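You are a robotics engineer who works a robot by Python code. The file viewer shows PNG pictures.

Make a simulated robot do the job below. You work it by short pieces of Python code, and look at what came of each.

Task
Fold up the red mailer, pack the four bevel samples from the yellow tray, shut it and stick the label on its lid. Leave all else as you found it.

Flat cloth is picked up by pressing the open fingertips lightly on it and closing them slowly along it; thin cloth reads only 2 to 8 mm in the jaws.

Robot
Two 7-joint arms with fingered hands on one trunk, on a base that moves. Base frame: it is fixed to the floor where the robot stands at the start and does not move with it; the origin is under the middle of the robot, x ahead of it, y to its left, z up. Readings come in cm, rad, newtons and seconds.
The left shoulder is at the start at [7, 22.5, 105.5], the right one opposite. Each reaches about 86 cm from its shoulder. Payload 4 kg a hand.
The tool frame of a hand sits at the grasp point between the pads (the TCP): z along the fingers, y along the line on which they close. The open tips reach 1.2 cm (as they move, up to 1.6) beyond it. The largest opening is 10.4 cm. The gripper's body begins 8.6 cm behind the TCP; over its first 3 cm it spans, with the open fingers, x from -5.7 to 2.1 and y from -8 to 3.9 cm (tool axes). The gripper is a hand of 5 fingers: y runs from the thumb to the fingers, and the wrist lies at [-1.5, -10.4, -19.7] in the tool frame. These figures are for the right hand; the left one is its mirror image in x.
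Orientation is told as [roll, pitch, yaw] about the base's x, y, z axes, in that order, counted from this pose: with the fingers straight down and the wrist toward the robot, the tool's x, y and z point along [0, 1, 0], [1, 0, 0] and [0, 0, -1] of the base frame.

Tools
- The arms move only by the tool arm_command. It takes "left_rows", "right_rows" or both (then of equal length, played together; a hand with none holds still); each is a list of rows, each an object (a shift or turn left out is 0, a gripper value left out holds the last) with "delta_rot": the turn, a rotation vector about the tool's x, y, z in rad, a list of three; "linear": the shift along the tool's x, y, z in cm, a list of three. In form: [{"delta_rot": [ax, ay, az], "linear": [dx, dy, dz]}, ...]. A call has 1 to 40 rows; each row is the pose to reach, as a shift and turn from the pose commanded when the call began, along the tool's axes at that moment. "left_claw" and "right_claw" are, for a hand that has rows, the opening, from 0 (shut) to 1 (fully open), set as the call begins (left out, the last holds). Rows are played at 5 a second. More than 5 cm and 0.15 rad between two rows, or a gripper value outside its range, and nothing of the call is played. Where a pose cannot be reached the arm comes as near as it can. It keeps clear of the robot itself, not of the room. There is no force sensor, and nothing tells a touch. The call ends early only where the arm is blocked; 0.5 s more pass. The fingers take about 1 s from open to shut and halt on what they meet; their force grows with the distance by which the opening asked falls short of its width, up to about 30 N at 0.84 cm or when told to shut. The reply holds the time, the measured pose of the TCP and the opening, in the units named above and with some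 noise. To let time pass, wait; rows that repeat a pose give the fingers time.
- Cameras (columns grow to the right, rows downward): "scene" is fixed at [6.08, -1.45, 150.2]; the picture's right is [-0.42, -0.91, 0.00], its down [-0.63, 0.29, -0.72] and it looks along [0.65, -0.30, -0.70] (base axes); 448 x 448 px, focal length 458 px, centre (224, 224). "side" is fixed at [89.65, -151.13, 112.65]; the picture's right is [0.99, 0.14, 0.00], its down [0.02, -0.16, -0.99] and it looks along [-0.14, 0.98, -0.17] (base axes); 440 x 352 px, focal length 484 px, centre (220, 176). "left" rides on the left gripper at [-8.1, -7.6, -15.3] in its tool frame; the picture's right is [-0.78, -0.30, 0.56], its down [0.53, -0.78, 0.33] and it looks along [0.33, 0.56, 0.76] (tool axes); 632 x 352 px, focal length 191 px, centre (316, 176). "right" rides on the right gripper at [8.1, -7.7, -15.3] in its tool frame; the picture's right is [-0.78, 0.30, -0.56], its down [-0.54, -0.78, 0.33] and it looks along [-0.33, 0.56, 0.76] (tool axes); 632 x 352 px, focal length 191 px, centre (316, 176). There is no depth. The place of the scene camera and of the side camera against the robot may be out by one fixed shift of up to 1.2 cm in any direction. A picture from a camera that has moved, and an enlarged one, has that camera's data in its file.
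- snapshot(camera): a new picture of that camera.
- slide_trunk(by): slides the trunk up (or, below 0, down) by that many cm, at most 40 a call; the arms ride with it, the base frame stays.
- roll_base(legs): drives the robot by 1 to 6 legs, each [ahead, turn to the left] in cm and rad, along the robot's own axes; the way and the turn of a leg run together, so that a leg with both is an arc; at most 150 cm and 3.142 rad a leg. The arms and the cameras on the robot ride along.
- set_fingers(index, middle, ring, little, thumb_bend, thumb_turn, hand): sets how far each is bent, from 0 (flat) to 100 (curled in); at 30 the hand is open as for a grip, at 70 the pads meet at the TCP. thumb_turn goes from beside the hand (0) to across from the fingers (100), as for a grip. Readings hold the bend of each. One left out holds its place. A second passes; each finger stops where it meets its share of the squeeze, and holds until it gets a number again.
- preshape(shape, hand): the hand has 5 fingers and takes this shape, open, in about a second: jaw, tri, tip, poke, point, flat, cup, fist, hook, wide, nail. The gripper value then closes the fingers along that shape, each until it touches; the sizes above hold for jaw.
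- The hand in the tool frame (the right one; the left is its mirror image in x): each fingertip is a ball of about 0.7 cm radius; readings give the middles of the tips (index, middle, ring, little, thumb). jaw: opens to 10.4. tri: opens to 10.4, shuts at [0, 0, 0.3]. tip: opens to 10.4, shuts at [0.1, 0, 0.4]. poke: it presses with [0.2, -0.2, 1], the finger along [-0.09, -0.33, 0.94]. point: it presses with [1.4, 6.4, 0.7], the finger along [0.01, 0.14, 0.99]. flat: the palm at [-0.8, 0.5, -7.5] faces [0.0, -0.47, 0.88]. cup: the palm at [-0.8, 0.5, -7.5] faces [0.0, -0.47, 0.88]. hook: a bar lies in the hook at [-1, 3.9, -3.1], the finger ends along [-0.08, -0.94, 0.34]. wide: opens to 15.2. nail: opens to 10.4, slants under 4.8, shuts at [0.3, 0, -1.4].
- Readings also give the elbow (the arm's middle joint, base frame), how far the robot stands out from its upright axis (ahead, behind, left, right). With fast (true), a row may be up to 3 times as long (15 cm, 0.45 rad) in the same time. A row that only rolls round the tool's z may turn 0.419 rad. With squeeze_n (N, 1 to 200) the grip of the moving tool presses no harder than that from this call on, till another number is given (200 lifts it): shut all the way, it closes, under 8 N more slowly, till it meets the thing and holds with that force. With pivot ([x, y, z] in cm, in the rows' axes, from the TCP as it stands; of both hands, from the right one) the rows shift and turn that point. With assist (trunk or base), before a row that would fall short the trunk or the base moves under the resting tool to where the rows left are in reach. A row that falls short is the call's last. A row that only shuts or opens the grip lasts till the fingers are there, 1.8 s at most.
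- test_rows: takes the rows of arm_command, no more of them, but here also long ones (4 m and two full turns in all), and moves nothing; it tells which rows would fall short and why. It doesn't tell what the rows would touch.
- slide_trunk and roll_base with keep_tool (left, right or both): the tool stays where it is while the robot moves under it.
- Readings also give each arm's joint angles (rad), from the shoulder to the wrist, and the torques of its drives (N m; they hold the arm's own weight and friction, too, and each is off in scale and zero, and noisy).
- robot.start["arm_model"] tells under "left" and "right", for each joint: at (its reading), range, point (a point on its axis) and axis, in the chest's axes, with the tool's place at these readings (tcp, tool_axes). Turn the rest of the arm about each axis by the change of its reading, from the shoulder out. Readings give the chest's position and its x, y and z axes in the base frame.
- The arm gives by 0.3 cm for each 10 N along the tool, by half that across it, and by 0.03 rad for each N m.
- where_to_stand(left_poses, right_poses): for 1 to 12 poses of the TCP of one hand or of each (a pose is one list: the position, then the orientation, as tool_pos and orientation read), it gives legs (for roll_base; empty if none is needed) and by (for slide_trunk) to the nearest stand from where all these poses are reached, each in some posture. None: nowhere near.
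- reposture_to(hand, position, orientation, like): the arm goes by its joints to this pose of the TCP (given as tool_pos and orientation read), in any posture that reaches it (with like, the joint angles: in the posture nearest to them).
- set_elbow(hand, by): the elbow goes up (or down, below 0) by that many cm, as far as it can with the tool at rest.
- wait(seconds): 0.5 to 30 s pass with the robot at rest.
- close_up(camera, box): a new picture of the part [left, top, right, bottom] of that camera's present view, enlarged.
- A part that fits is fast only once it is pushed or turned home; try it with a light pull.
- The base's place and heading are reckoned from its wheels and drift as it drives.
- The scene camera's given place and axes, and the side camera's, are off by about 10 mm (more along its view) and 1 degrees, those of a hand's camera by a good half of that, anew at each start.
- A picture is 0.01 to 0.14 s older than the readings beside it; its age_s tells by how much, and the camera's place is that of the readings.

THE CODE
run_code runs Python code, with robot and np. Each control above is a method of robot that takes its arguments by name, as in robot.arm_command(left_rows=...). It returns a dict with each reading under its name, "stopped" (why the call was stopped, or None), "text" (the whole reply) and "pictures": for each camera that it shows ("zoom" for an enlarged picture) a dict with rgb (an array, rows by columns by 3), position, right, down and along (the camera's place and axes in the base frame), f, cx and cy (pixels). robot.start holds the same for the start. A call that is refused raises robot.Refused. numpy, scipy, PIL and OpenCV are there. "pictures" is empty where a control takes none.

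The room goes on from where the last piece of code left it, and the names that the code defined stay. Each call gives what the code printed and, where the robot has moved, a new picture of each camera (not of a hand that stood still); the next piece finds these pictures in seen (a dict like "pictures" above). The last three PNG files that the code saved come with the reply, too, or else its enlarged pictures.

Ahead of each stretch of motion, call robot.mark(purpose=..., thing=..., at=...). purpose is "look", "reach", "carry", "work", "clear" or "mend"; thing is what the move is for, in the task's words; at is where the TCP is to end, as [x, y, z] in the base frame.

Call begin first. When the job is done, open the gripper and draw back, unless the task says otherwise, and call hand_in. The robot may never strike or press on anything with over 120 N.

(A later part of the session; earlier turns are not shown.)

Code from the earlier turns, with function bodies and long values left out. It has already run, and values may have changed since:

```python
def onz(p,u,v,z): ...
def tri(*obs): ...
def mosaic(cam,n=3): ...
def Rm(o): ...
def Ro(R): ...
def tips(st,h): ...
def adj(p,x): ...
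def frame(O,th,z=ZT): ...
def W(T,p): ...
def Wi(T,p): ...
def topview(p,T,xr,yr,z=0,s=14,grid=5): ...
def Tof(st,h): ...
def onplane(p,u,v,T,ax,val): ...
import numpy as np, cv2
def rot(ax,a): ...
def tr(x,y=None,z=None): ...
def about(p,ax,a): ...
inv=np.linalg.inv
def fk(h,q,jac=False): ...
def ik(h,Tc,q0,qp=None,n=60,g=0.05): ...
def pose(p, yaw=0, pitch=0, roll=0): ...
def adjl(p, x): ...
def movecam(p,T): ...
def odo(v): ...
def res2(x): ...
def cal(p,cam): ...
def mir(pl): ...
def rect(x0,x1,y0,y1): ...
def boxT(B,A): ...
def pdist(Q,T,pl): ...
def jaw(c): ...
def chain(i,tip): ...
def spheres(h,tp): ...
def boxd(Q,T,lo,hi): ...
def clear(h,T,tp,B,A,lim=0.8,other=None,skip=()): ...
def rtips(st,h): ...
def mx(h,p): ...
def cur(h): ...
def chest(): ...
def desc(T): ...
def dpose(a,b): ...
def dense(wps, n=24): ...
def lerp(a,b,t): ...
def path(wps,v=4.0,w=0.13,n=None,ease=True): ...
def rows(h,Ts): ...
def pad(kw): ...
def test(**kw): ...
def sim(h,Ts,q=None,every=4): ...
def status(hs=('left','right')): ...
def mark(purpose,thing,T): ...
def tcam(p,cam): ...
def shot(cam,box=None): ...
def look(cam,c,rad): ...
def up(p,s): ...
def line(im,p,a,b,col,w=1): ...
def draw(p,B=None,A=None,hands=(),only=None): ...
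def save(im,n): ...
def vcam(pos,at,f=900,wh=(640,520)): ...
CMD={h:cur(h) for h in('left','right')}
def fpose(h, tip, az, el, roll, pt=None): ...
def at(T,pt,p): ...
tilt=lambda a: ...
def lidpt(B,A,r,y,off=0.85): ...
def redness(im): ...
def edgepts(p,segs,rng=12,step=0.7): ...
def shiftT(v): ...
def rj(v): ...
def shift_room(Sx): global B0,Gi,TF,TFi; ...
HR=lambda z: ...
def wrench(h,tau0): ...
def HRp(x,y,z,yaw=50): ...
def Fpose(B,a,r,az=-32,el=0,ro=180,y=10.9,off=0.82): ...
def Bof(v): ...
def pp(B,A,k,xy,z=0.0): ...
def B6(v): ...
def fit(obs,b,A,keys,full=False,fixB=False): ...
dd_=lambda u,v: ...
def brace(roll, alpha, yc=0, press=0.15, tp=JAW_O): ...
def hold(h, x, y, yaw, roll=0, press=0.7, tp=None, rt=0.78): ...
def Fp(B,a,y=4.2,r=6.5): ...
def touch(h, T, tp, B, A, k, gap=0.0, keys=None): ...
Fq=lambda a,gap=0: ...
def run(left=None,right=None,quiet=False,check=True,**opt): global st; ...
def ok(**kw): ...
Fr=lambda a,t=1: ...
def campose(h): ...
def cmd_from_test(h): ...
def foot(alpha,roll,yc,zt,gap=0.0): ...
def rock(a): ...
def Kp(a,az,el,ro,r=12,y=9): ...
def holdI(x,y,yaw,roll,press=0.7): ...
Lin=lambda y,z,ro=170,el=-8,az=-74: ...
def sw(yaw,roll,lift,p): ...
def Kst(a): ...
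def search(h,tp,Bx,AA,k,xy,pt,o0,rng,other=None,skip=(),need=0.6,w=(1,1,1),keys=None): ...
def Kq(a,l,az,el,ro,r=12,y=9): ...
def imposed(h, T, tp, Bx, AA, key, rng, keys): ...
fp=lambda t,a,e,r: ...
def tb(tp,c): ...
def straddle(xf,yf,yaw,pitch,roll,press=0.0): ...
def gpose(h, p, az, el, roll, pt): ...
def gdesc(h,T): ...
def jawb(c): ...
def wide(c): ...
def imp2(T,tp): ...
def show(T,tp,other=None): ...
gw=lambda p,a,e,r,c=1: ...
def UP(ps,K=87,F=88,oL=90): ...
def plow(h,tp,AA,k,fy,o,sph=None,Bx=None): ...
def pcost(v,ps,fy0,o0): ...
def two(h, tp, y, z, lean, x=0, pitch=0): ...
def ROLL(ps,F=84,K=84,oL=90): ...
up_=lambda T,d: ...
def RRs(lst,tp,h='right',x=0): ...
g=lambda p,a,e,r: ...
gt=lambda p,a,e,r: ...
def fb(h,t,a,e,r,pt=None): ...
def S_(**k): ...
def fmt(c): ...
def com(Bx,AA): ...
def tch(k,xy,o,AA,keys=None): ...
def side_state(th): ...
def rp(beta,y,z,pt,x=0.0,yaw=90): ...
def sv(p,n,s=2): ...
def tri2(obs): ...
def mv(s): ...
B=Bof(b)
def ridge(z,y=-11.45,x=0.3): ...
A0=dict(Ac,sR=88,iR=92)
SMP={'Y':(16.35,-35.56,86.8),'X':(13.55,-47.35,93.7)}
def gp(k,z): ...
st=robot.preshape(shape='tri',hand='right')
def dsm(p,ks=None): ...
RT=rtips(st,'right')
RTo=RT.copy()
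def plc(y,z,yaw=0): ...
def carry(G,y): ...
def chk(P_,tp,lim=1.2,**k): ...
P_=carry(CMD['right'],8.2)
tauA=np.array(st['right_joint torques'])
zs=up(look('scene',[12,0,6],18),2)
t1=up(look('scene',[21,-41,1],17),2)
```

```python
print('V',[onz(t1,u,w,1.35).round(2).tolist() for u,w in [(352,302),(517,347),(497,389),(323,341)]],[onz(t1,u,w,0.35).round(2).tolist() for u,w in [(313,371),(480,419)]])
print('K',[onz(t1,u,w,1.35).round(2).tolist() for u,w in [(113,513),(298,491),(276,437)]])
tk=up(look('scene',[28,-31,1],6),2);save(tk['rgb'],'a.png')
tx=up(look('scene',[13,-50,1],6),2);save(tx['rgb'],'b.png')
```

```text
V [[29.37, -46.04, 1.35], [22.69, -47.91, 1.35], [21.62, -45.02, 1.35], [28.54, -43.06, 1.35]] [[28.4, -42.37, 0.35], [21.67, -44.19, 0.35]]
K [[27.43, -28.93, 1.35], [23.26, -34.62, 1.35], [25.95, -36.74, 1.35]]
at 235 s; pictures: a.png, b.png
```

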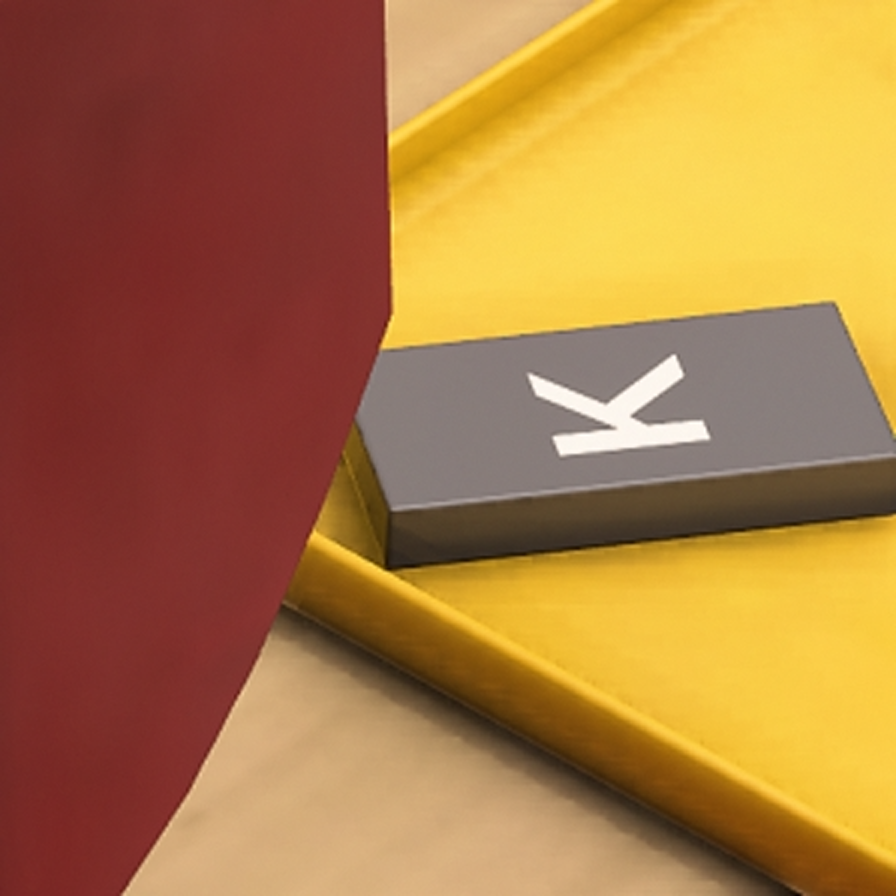

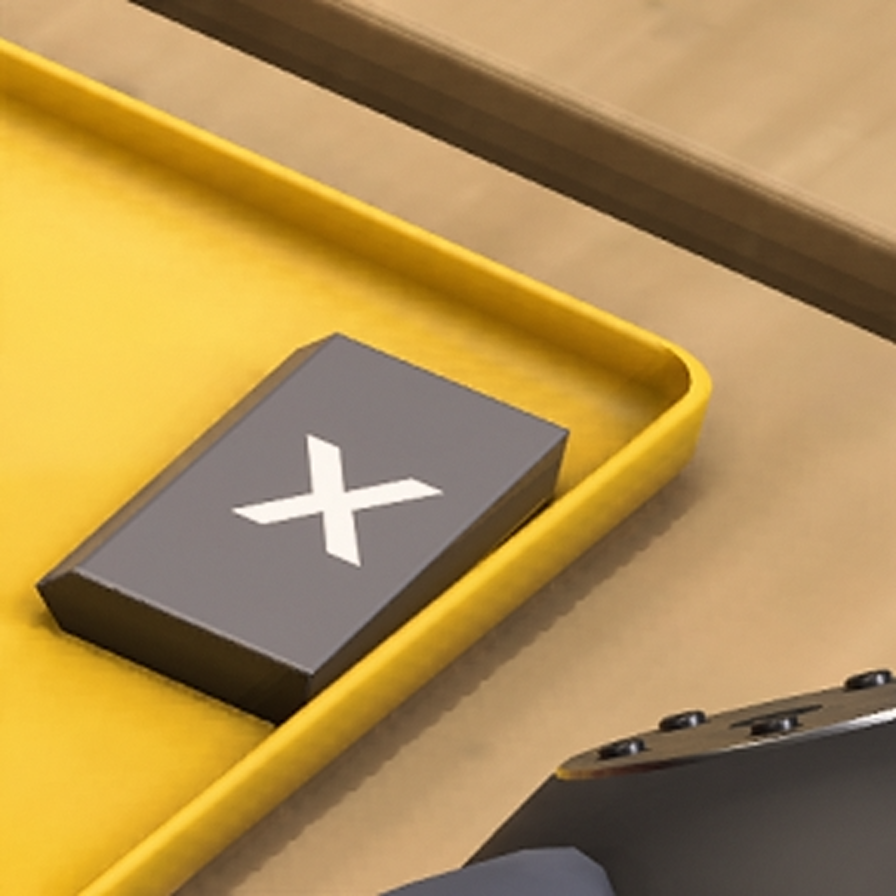

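```python
print([onz(tk,u,w,1.4).round(2).tolist() for u,w in [(318,533),(896,845)]],[onz(tk,u,w,1.35).round(2).tolist() for u,w in [(391,511),(835,302)]])
print([onz(tx,u,w,1.4).round(2).tolist() for u,w in [(20,55),(655,345),(690,385),(280,727)]],[onz(tx,u,w,1.35).round(2).tolist() for u,w in [(337,333),(570,432),(313,674),(78,571)]])
SMP['V']=(25.55,-45.5,15.7);SMP['K']=(26.73,-32.8,53.8)
def fetch(y,G,zh=4.5):
    g=G[:3,3];a=desc(G)[1][0]
    wp=[plc(y,1.27),plc(y,4.5),plc(y,8.3)]
    if y>0: wp+=[plc(y-3.0,11.0,2)@tr([0,-0.6,0])]
    wp+=[pose([9.6,-13,11.5],a*0.45,0,0),pose([11.5,-24,10.5],a*0.75,0,0),tr([-2.0*(g[0]>18),2,zh+2])@G,tr([0,0,zh-1.4])@G,G]
    return path(wp)
G=gp('V',1.33)@tr([-0.1,0,0])
P_=fetch(8.2,G);print(len(P_))
RTo=RT.copy();RTo[:2,1]+=0.9;RTo[4,1]-=0.9
chk(P_,RTo);print([desc(T) for T in P_])
```

```text
[[27.73, -27.99, 1.4], [18.21, -28.06, 1.4]] [[27.37, -29.06, 1.35], [25.95, -36.73, 1.35]]
[[22.18, -53.53, 1.4], [11.97, -53.41, 1.4], [11.15, -52.92, 1.4], [11.12, -42.76, 1.4]] [[15.3, -50.81, 1.35], [11.79, -50.95, 1.35], [11.44, -44.06, 1.35], [14.89, -43.88, 1.35]]
20
([25.54, -45.45, 3.25], [15.7, -0.0, 0.0]) {'tray': ('index2', 0.54)}
([25.54, -45.45, 1.33], [15.7, -0.0, 0.0]) {'table': ('index2', 0.22), 'tray': ('index2', -1.38)}
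[([12.26, 8.1, 3.19], [-5.3, -0.0, 0.0]), ([12.26, 8.1, 6.46], [-5.3, -0.0, 0.0]), ([11.92, 7.12, 9.95], [-4.6, -0.0, 0.0]), ([11.13, 3.66, 11.11], [-2.4, -0.0, 0.0]), ([10.56, -0.13, 11.3], [-0.0, -0.0, 0.0]), ([10.11, -3.95, 11.41], [2.2, -0.0, 0.0]), ([9.79, -7.77, 11.47], [4.4, -0.0, 0.0]), ([9.62, -11.61, 11.5], [6.4, -0.0, 0.0]), ([9.73, -15.44, 11.42], [8.2, -0.0, 0.0]), ([10.34, -19.22, 11.07], [10.0, -0.0, 0.0]), ([11.22, -22.93, 10.62], [11.4, -0.0, 0.0]), ([12.36, -26.57, 10.25], [12.5, -0.0, 0.0]), ([13.98, -30.04, 9.97], [13.4, -0.0, 0.0]), ([15.91, -33.35, 9.71], [14.2, -0.0, 0.0]), ([18.05, -36.52, 9.39], [14.8, -0.0, 0.0]), ([20.34, -39.57, 8.93], [15.4, -0.0, 0.0]), ([22.72, -42.5, 8.2], [15.7, -0.0, 0.0]), ([24.91, -44.87, 6.29], [15.7, -0.0, 0.0]), ([25.54, -45.45, 3.25], [15.7, -0.0, 0.0]), ([25.54, -45.45, 1.33], [15.7, -0.0, 0.0])]
at 235 s; pictures: none, as the robot has not moved
```

```python
mark('clear','bevel sample Y',P_[2])
run(right=[CMD['right']],right_claw=0.8,quiet=True)
tauB=np.array(st['right_joint torques']);print(tauA-tauB)
mark('reach','bevel sample V',G)
run(right=P_)
t1=up(look('scene',[25,-45,2],9),2);save(t1['rgb'],'a.png')
zs=up(look('scene',[12,0,6],18),2);save(draw(zs,B,A0,only=['F','K','oL','oR']),'b.png')
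```

```text
[-0.54  0.47 -0.08  0.29  0.   -0.02  0.  ]
t 240.8
right ([25.48, -45.39, 1.51], [15.6, 0.2, 0.0]) err [-0.05  0.06  0.18] [ 0.1 -0.2 -0.1] open 8.42 [38.0, 38.0, 95.0, 96.0, 38.0, 98.0] 
   q [0.922, 0.991, -0.934, 1.11, 1.422, -0.855, -0.304] tau [13.9, 9.18, 6.19, 3.02, 0.38, 0.52, -0.08] elb [-15. -49.  25.] 
   tips [[29.86, -43.3, 1.12], [30.46, -44.93, 1.13], [25.42, -48.03, 7.12], [25.7, -49.06, 7.65], [20.69, -46.72, 1.22]]
at 241 s; pictures: scene, right, side, a.png, b.png
```

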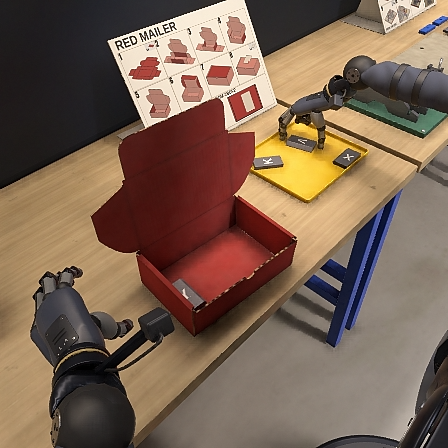

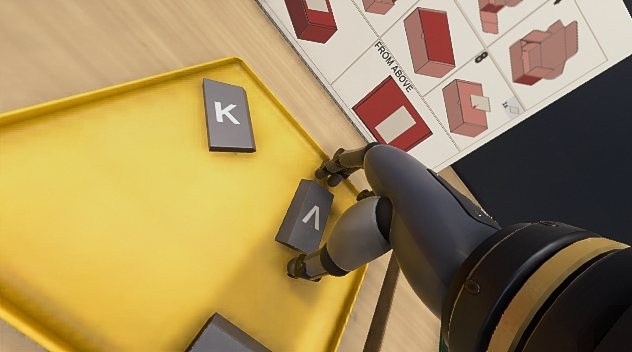

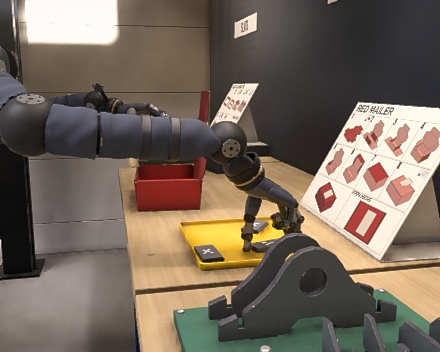

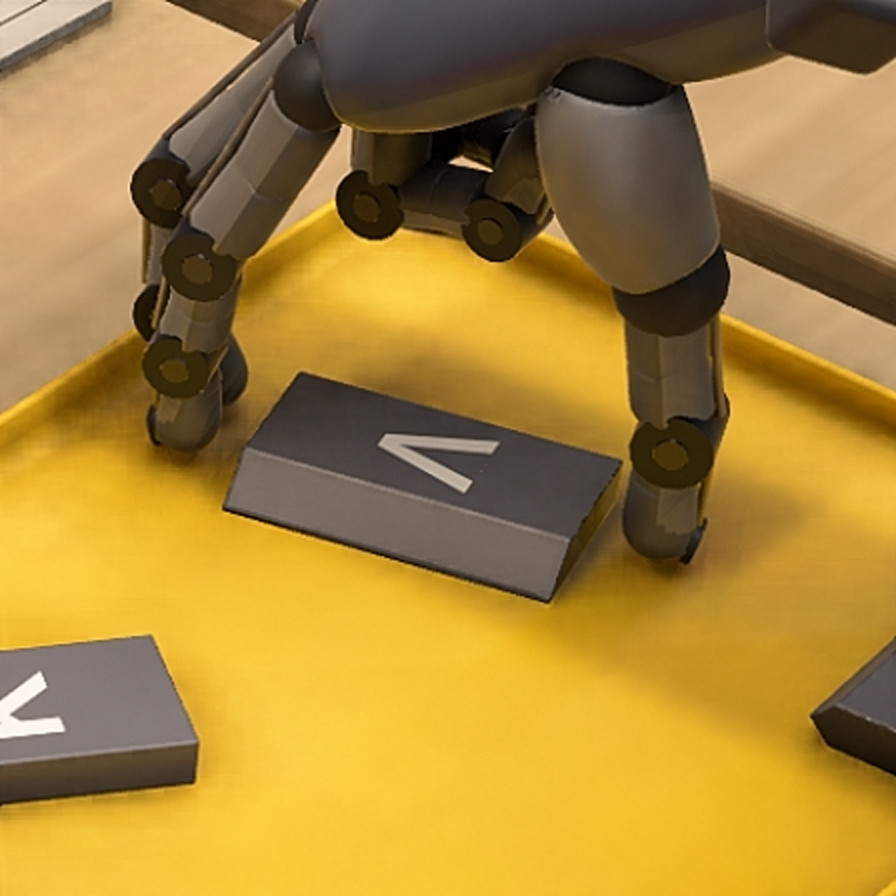

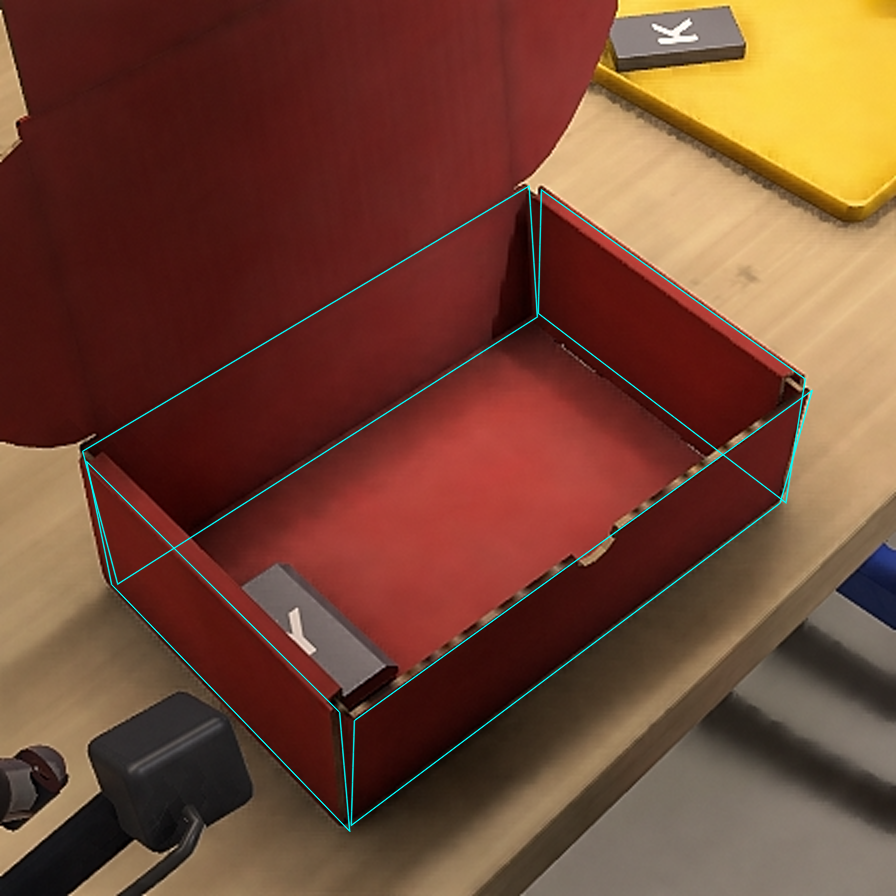

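```python
cA=shot('right',[340,50,460,165]);cB=shot('right',[390,0,600,150]);cK=shot('right',[170,45,290,165])
sv(cA,'a',2);sv(cB,'b',2);save(dsm(up(cK,2),'K'),'c.png')
print([W(inv(B),onz(zs,u,w,0.55)).round(2).tolist() for u,w in [(288,563),(398,668)]])
```

```text
[[3.52, 6.1, 0.55], [-3.58, 6.11, 0.55]]
at 241 s; pictures: a.png, b.png, c.png
```

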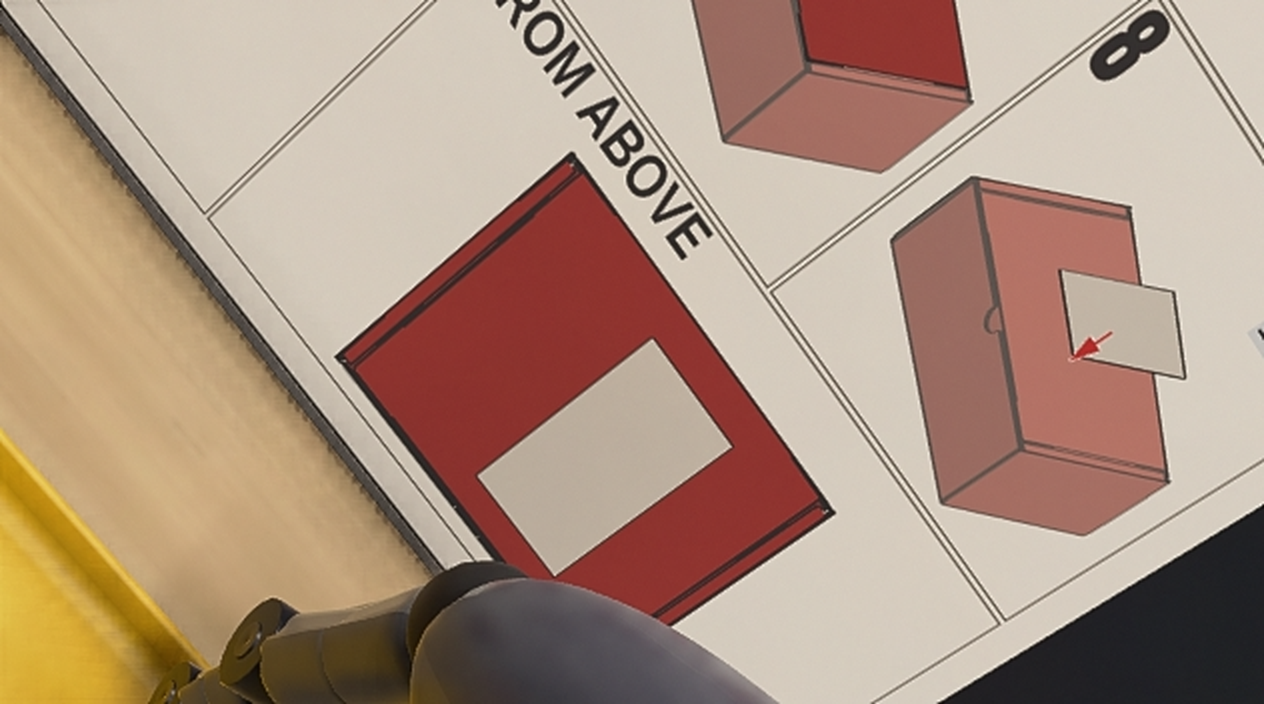

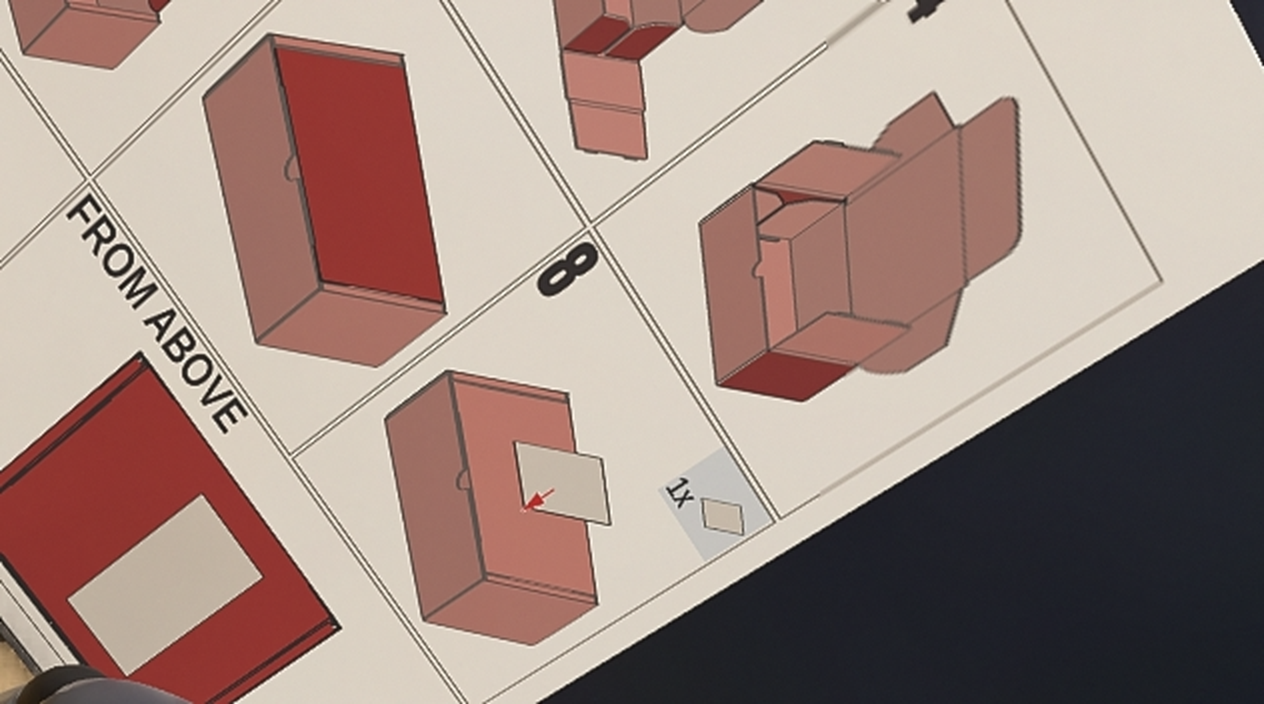

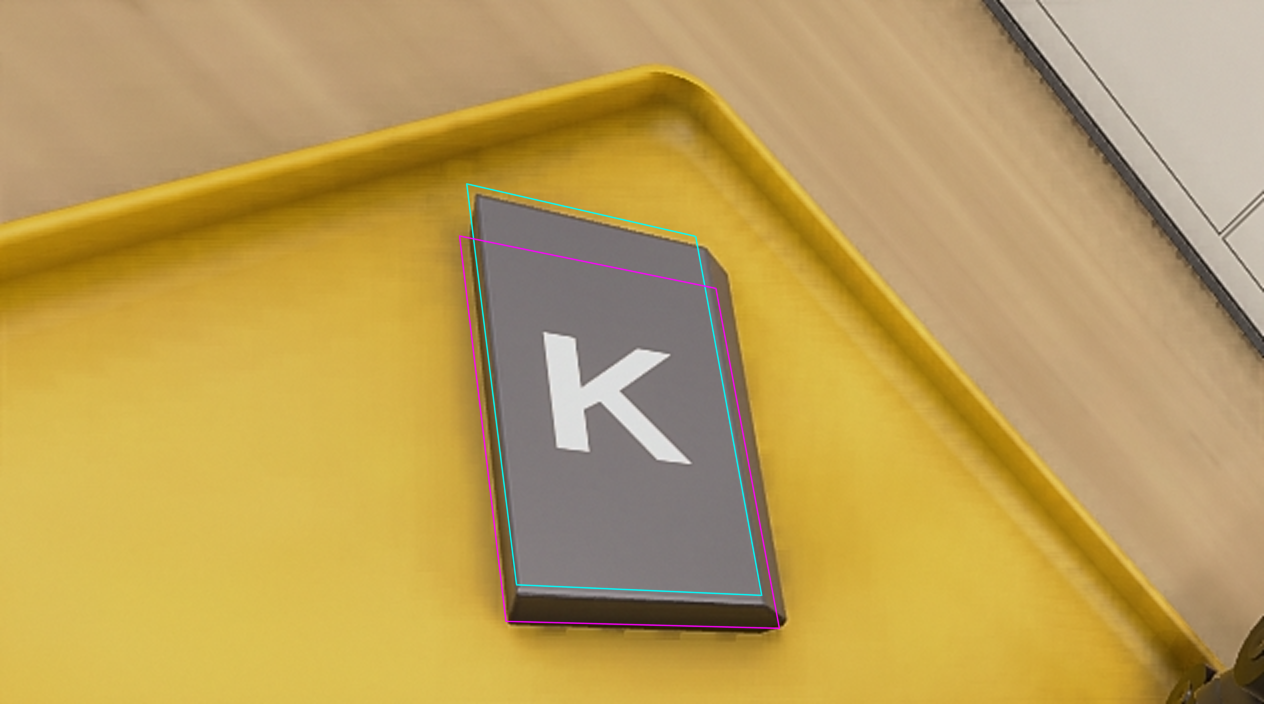

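```python
def isect(a,b_,c,d):
    l1=np.cross([*a,1],[*b_,1]);l2=np.cross([*c,1],[*d,1]);p=np.cross(l1,l2);return p[:2]/p[2]
fr=isect((336,357),(497,562),(835,514),(667,626))
Hh=cv2.getPerspectiveTransform(np.float32([(572,153),(835,514),fr,(336,357)]),np.float32([(7.8,12.15),(7.8,-12.15),(-7.8,-12.15),(-7.8,12.15)]))
LAB=cv2.perspectiveTransform(np.float32([[(654,338),(733,446),(555,576),(478,474)]]),Hh)[0];print(LAB.round(2),LAB.mean(0))
run(right=[CMD['right']],right_claw=0.0,squeeze_n=14)
RT=rtips(st,'right')
def carry(G,y,yaw=0):
    g=G[:3,3];a=desc(G)[1][0]
    wp=[G,tr([0,0,2.5])@G,pose([g[0]*0.4+11*0.6,g[1]*0.4-22*0.6,9.8],a*0.8,0,0),pose([9.8,-13,12.0],a*0.45,0,0)]
    if y>0: wp+=[plc(y-3.0,11.5,4)@tr([0,-0.6,0])]
    wp+=[plc(y,8.5,yaw),plc(y,4.5,yaw),plc(y,1.2,yaw)]
    return path(wp)
P_=carry(CMD['right'],3.5);print(len(P_));chk(P_,RT)
if 6.3<st['right_opening']<7.1:
    mark('carry','bevel sample V into the red mailer',P_[-1]);run(right=P_)
    tauA=np.array(st['right_joint torques'])
```

```text
[[ 5.78  1.77]
 [ 5.76 -5.66]
 [-5.72 -5.81]
 [-5.62  1.77]] [ 0.04757106 -1.982184  ]
t 242.1
right ([25.48, -45.44, 1.49], [15.6, 0.2, -0.1]) err [-0.05  0.01  0.16] [ 0.  -0.2 -0.1] open 6.8 [44.0, 46.0, 95.0, 96.0, 43.0, 99.0] 
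   q [0.92, 0.993, -0.934, 1.112, 1.421, -0.855, -0.304] tau [14.34, 8.37, 5.75, 2.61, 0.31, 0.25, -0.03] elb [-15. -49.  25.] 
   tips [[29.15, -43.53, 1.1], [29.46, -45.26, 1.12], [25.42, -48.07, 7.11], [25.65, -49.27, 7.65], [21.19, -46.62, 1.14]]
18
([25.54, -45.45, 3.31], [15.7, -0.0, 0.0]) {'tray': ('thumb2', 0.58)}
([11.82, 3.42, 1.2], [-5.3, -0.0, 0.0]) {'base': ('thumb2', -0.13), 'table': ('thumb2', 0.07)}
t 246.2
right ([11.77, 3.35, 1.48], [-5.5, 0.4, 0.2]) err [-0.05 -0.06  0.28] [ 0.2 -0.4 -0.1] open 6.26 [46.0, 47.0, 100.0, 100.0, 46.0, 100.0] 
   q [0.972, 0.222, -1.356, 1.749, 0.347, -1.667, 1.454] tau [14.83, -0.67, 5.78, 4.54, -0.3, 0.04, -0.04] elb [ -5. -28.  17.] 
   tips [[15.67, 3.85, 1.15], [15.51, 2.06, 1.11], [11.11, 0.88, 7.93], [10.73, -0.29, 8.42], [7.63, 3.78, 1.14]]
at 246 s; pictures: scene, right, side
```

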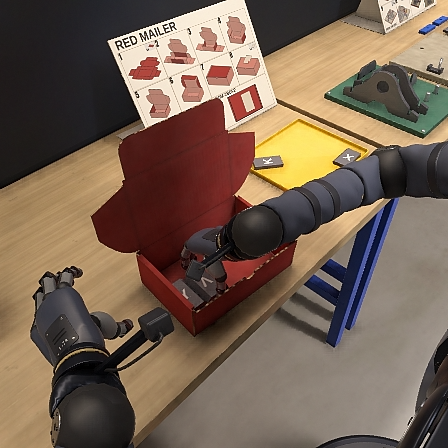

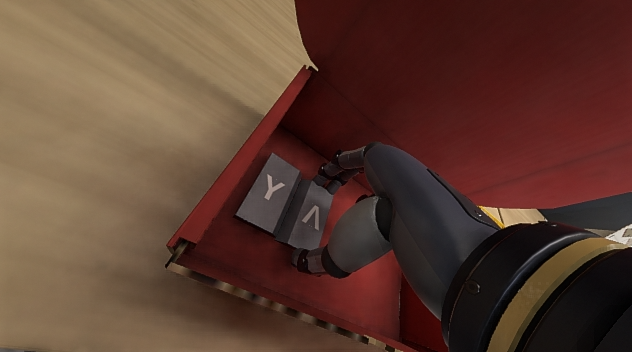

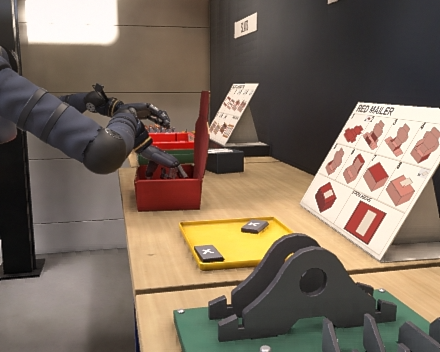

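```python
SMP['K']=(26.73,-32.85,53.8);SMP['X']=(13.36,-47.42,93.0)
def gq(k,dx,dy=0,z=1.3): x,y,a=SMP[k];return pose([x,y,z],a,0,0)@tr([dx,dy,0])
G=gq('K',-0.55,-0.25)
def fetch(y,G,zh=4.5):
    g=G[:3,3];a=desc(G)[1][0]
    wp=[CMD['right'],plc(y,4.5),plc(y,8.3)]
    if y>0: wp+=[plc(y-3.0,11.0,2)@tr([0,-0.6,0])]
    wp+=[pose([9.6,-13,11.5],a*0.4,0,0),pose([11.3,-24,10.5],a*0.7,0,0),tr([-4.0*(g[0]>18),1.0,zh+2.3])@G,tr([0,0,zh-1.4])@G,G]
    return path(wp)
P_=fetch(3.5,G);print(len(P_));chk(P_,RTo,1.5)
mark('clear','bevel sample V',P_[2])
run(right=[CMD['right']],right_claw=0.8,quiet=True)
tauB=np.array(st['right_joint torques']);print(tauA-tauB)
```

```text
17
([11.82, 3.42, 3.14], [-5.3, -0.0, 0.0]) {'K': ('middle0', 1.43)}
([27.03, -33.38, 3.24], [53.8, -0.0, 0.0]) {'tray': ('index2', 0.53)}
([27.03, -33.38, 1.3], [53.8, -0.0, 0.0]) {'table': ('index2', 0.19), 'tray': ('index2', -1.41)}
[ 0.05  0.32  0.56  0.48 -0.04 -0.08  0.  ]
at 248 s; pictures: scene, right, side
```

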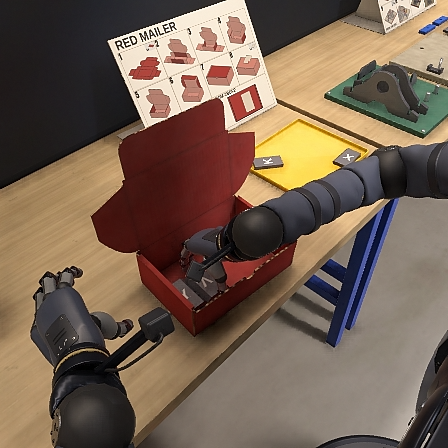

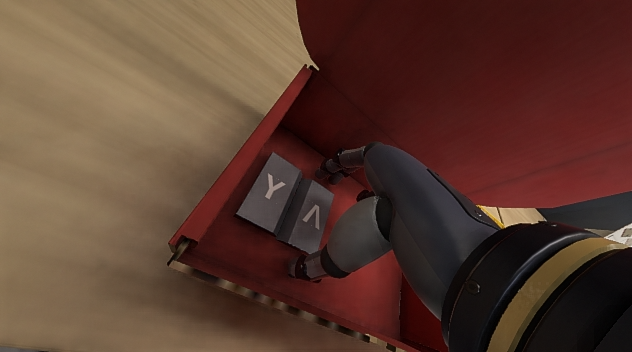

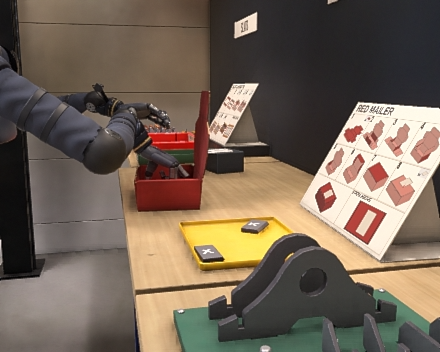

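```python
mark('reach','bevel sample K',G)
run(right=P_)
ck=shot('right',[250,120,400,300]);sv(ck,'a',2)
t1=up(look('scene',[27,-32,2],9),2);save(t1['rgb'],'b.png')
```

```text
t 251.8
right ([26.87, -33.48, 1.48], [53.8, 0.3, -0.2]) err [-0.16 -0.11  0.18] [ 0.1 -0.4 -0. ] open 8.21 [38.0, 38.0, 95.0, 96.0, 39.0, 99.0] 
   q [1.031, 0.756, -0.949, 0.93, 1.663, -1.112, -0.993] tau [16.37, 5.89, 5.21, 4.08, 0.63, 0.3, 0.01] elb [ -9. -44.  23.] 
   tips [[29.04, -29.01, 1.06], [30.48, -30.09, 1.11], [28.41, -35.52, 7.14], [29.25, -36.27, 7.7], [23.88, -37.47, 1.15]]
at 252 s; pictures: scene, right, side, a.png, b.png
```

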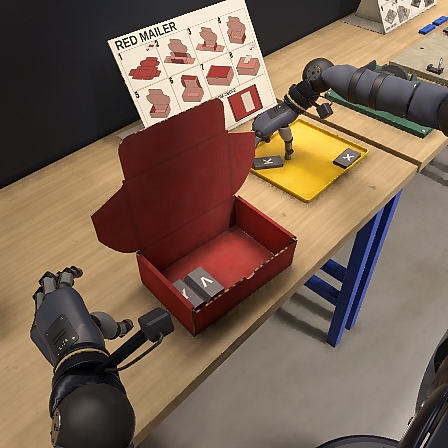

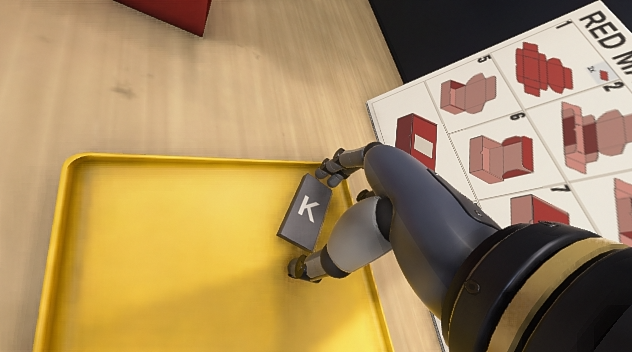

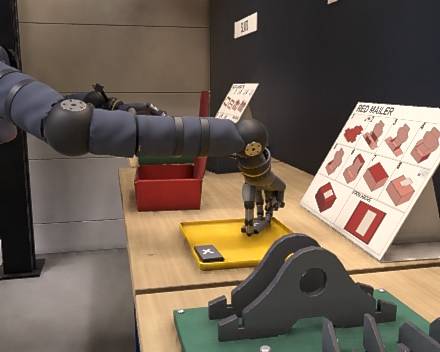

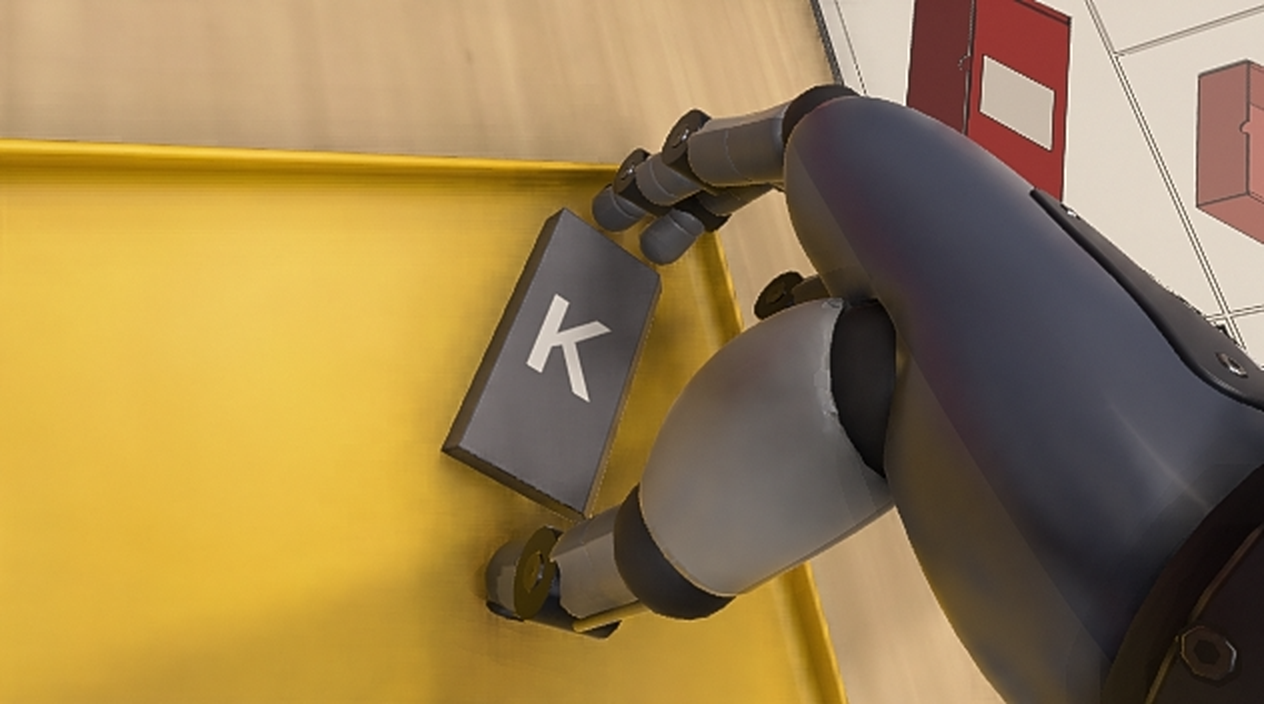

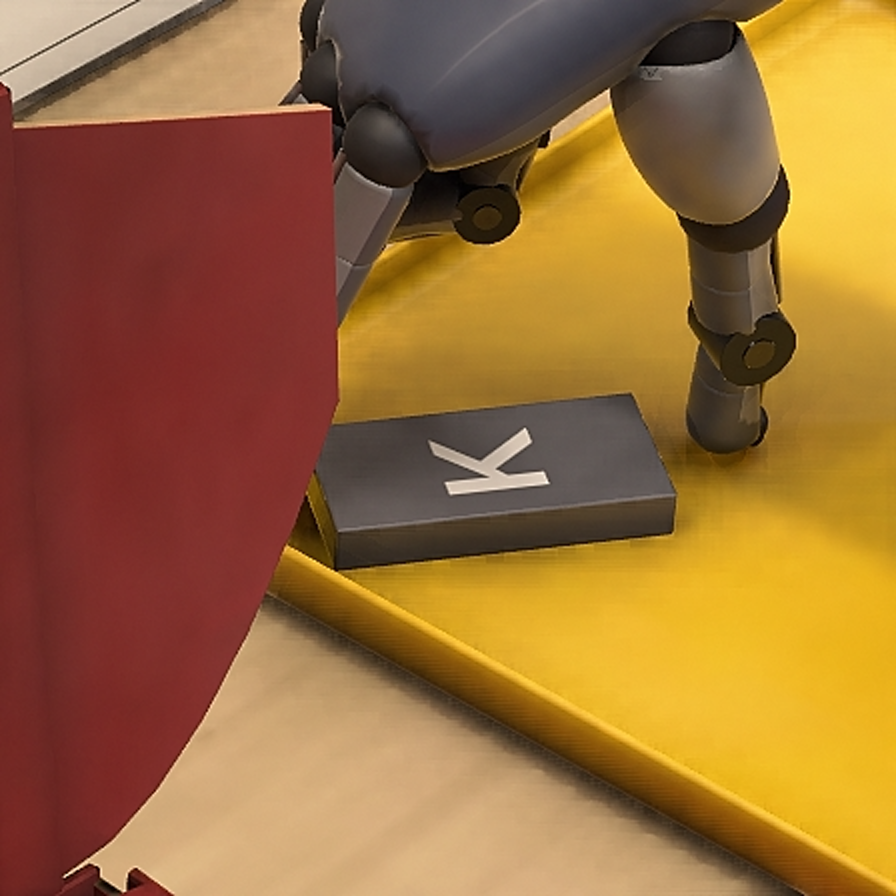

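```python
run(right=[CMD['right']],right_claw=0.0,squeeze_n=14)
RT=rtips(st,'right')
def carry(G,y,yaw=0):
    g=G[:3,3];a=desc(G)[1][0]
    wp=[G,tr([0,0,2.5])@G,pose([g[0]*0.3+11*0.7,g[1]*0.6-22*0.4,9.8],a*0.8,0,0),pose([9.8,-16,12.0],a*0.5,0,0)]
    wp+=[plc(y-1.5,11.3,yaw+6)@tr([0,-0.5,0]),plc(y,8.0,yaw),plc(y,4.5,yaw),plc(y,1.17,yaw)]
    return path(wp)
P_=carry(CMD['right'],-0.75);print(len(P_))
bad=[c for c in (clear('right',T,RT,B,A0,1.0,skip=('base','table','tray')) for T in P_) if any(k not in('base','table','tray') for k in c)];print(bad)
if 6.2<st['right_opening']<7.1 and not bad:
    mark('carry','bevel sample K into the red mailer',P_[-1]);run(right=P_)
    tauA=np.array(st['right_joint torques'])
```

```text
t 252.7
right ([26.85, -33.46, 1.51], [53.9, 0.3, -0.1]) err [-0.18 -0.09  0.21] [ 0.2 -0.3  0.1] open 6.79 [42.0, 44.0, 95.0, 96.0, 45.0, 99.0] 
   q [1.033, 0.756, -0.951, 0.932, 1.662, -1.112, -0.991] tau [16.86, 5.65, 5.02, 3.09, 0.54, 0.17, -0.07] elb [ -9. -44.  24.] 
   tips [[28.7, -29.47, 1.11], [30.05, -30.71, 1.17], [28.4, -35.5, 7.17], [29.25, -36.25, 7.72], [24.44, -36.78, 1.26]]
16
[]
t 256.2
right ([11.43, -1.08, 1.53], [-5.0, -0.1, -0.1]) err [-0.   -0.26  0.36] [-0.1  0.1  0.3] open 6.61 [44.0, 45.0, 100.0, 100.0, 46.0, 100.0] 
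   q [0.953, 0.349, -1.337, 1.855, 0.368, -1.651, 1.429] tau [14.13, 0.35, 5.39, 4.15, -0.43, 0.32, 0.02] elb [ -5. -32.  18.] 
   tips [[15.45, -0.54, 1.17], [15.33, -2.26, 1.12], [10.66, -3.55, 7.98], [10.53, -4.73, 8.64], [7.48, -0.8, 1.25]]
at 256 s; pictures: scene, right, side
```

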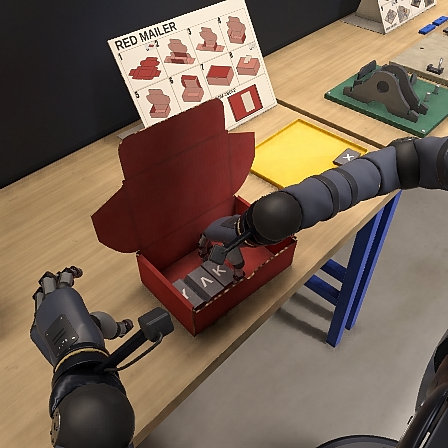

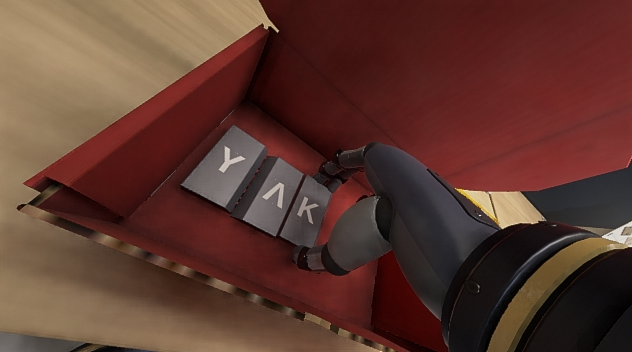

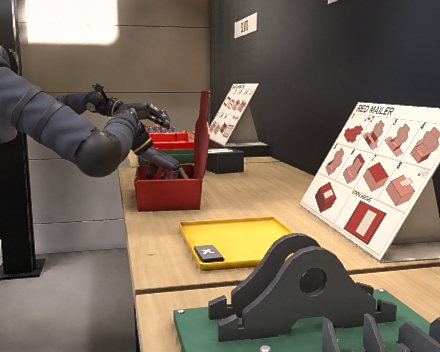

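```python
G=gq('X',-0.5,0.1)
def fetch(y,G,zh=4.5):
    g=G[:3,3];a=desc(G)[1][0]
    wp=[CMD['right'],plc(y,4.5),plc(y,8.3),plc(y-3,11,6)@tr([0,-0.6,0]),pose([9.6,-16,11.5],a*0.3,0,0),pose([10.8,-30,10.5],a*0.6,0,0),tr([-0.5,3.0,zh+2.3])@pose(g,a*0.93,0,0),tr([0,0,zh-1.4])@G,G]
    return path(wp)
P_=fetch(-0.75,G);print(len(P_))
def bad_(P_,tp,lim=1.0): 
    return [(desc(T)[0],c) for T in P_ for c in [{k:v for k,v in clear('right',T,tp,B,A0,lim).items() if k not in('base','table','tray')}] if c]
bad=bad_(P_,RTo);print(bad)
if not bad:
    mark('clear','bevel sample K',P_[2]);run(right=[CMD['right']],right_claw=0.8,quiet=True)
    mark('reach','bevel sample X',G);run(right=P_)
    t1=up(look('scene',[13,-47,2],9),2);save(t1['rgb'],'a.png')
    zs=up(look('scene',[12,0,6],18),2);save(draw(zs,B,A0,only=['F','K','oL','oR']),'b.png')
```

```text
18
[]
t 262.0
right ([13.79, -47.3, 1.57], [92.7, 0.4, -0.4]) err [-0.07 -0.    0.27] [ 0.4 -0.4 -0.3] open 8.47 [38.0, 39.0, 95.0, 96.0, 37.0, 98.0] 
   q [1.03, 0.976, -1.011, 0.78, 1.92, -1.625, -1.883] tau [12.78, 6.94, 4.42, 2.26, 0.54, -0.08, -0.08] elb [-14. -49.  26.] 
   tips [[12.62, -42.5, 1.15], [14.54, -42.43, 1.24], [16.27, -47.91, 7.14], [17.5, -47.95, 7.77], [13.89, -52.33, 1.16]]
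at 262 s; pictures: scene, right, side, a.png, b.png
```

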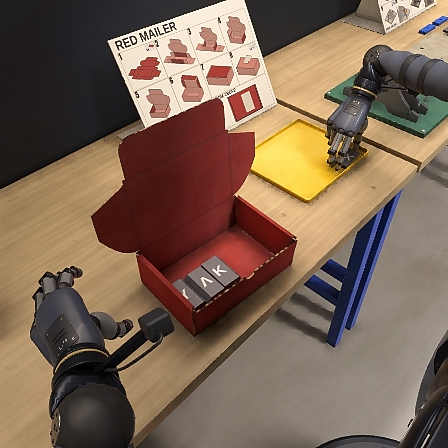

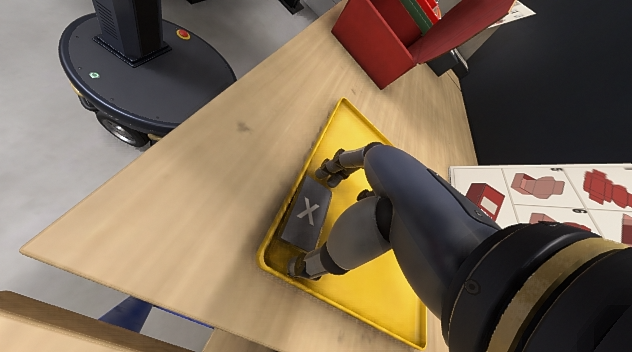

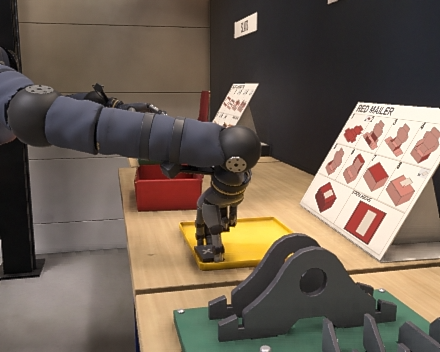

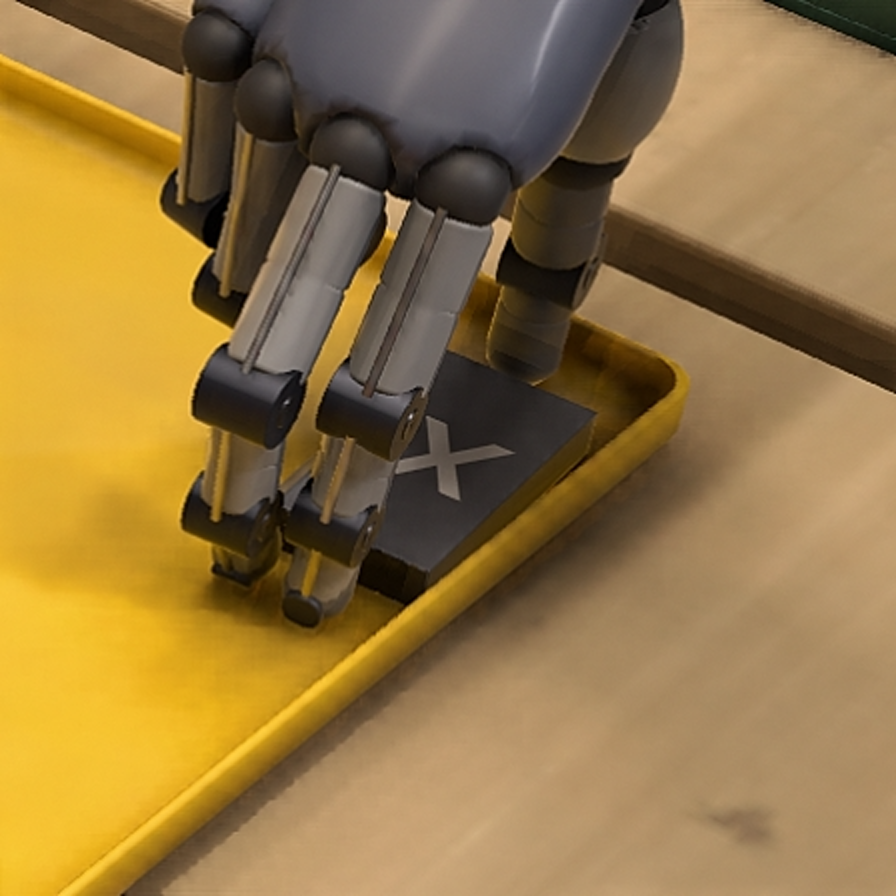

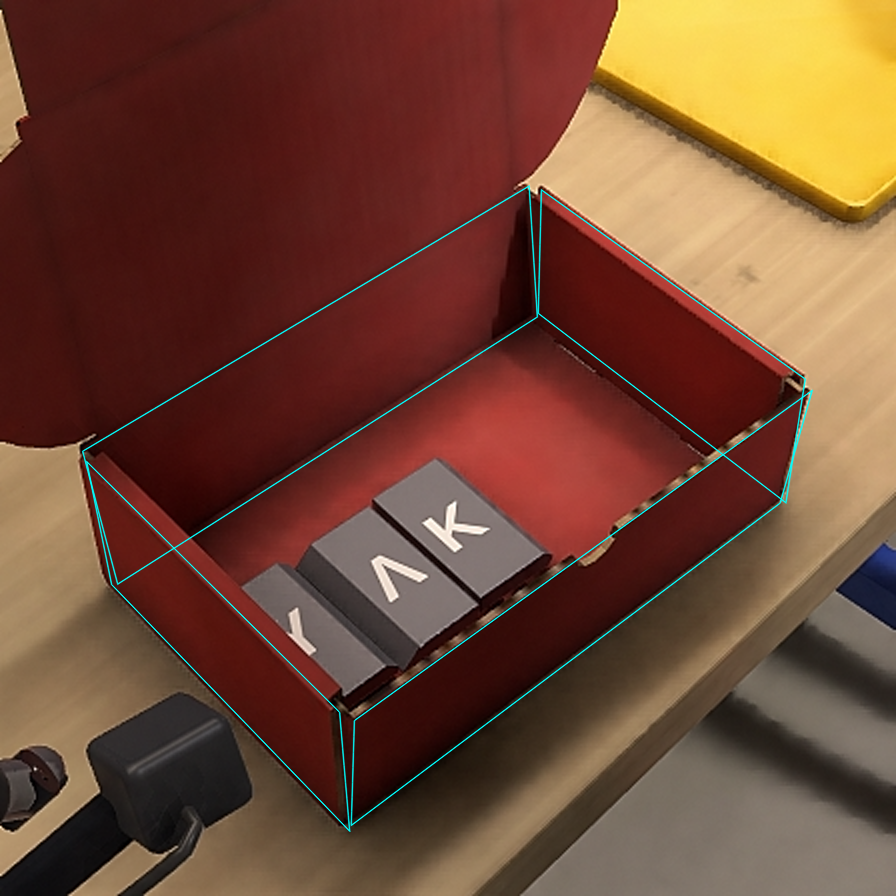

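```python
print([W(inv(B),onz(zs,u,w,0.9)).round(2).tolist() for u,w in [(443,461),(552,556)]])
run(right=[CMD['right']],right_claw=0.0,squeeze_n=14)
RT=rtips(st,'right')
def carry(G,y,yaw=0):
    g=G[:3,3];a=desc(G)[1][0]
    wp=[G,tr([0.1,0,2.5])@G,pose([12.3,-39,8.5],a*0.85,0,0),pose([10.0,-22,12.0],a*0.45,0,0)]
    wp+=[plc(y-2.0,11.5,yaw+8)@tr([0,-0.5,0]),plc(y,8.3,yaw),plc(y,4.5,yaw),plc(y,1.25,yaw)]
    return path(wp)
P_=carry(CMD['right'],-5.05,0);print(len(P_))
bad=bad_(P_,RT,0.9);print(bad)
```

```text
[[3.26, -2.2, 0.9], [-3.71, -2.12, 0.9]]
t 262.7
right ([13.92, -47.29, 1.46], [93.4, 0.4, -0.4]) err [0.07 0.01 0.16] [ 0.4 -0.4  0.4] open 7.58 [42.0, 42.0, 95.0, 96.0, 40.0, 99.0] 
   q [1.035, 0.969, -1.012, 0.771, 1.916, -1.634, -1.892] tau [13.48, 7.23, 3.9, 1.92, 0.37, -0.18, -0.04] elb [-13. -48.  26.] 
   tips [[12.83, -43.11, 1.08], [14.6, -42.84, 1.08], [16.41, -47.87, 7.03], [17.64, -47.89, 7.66], [14.23, -51.8, 1.18]]
18
[]
at 263 s; pictures: scene, right, side
```

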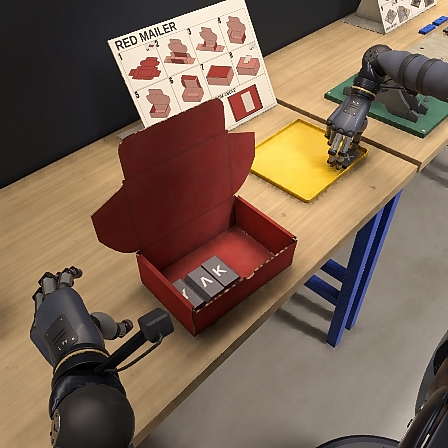

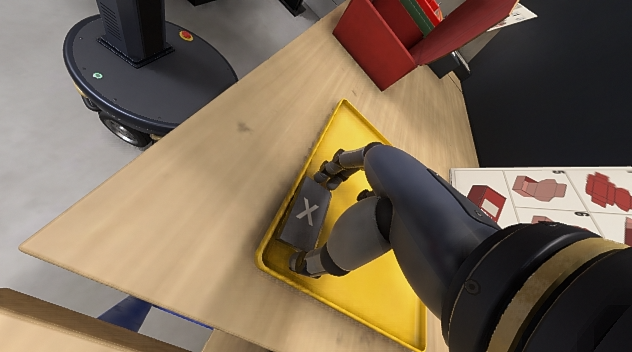

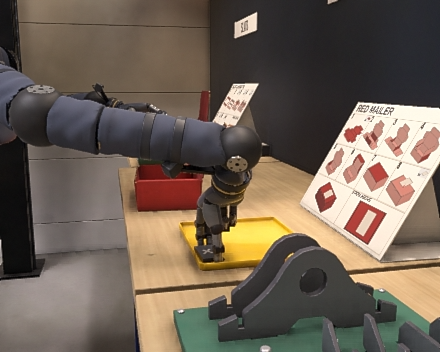

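```python
r=robot.snapshot(camera='right');print(r.keys());print(r['text'])
ck=shot('right',[250,130,380,300]);sv(ck,'a',2)
```

```text
dict_keys(['stopped', 'text', 'taken', 'pictures'])
taken
at 263 s; pictures: a.png
```

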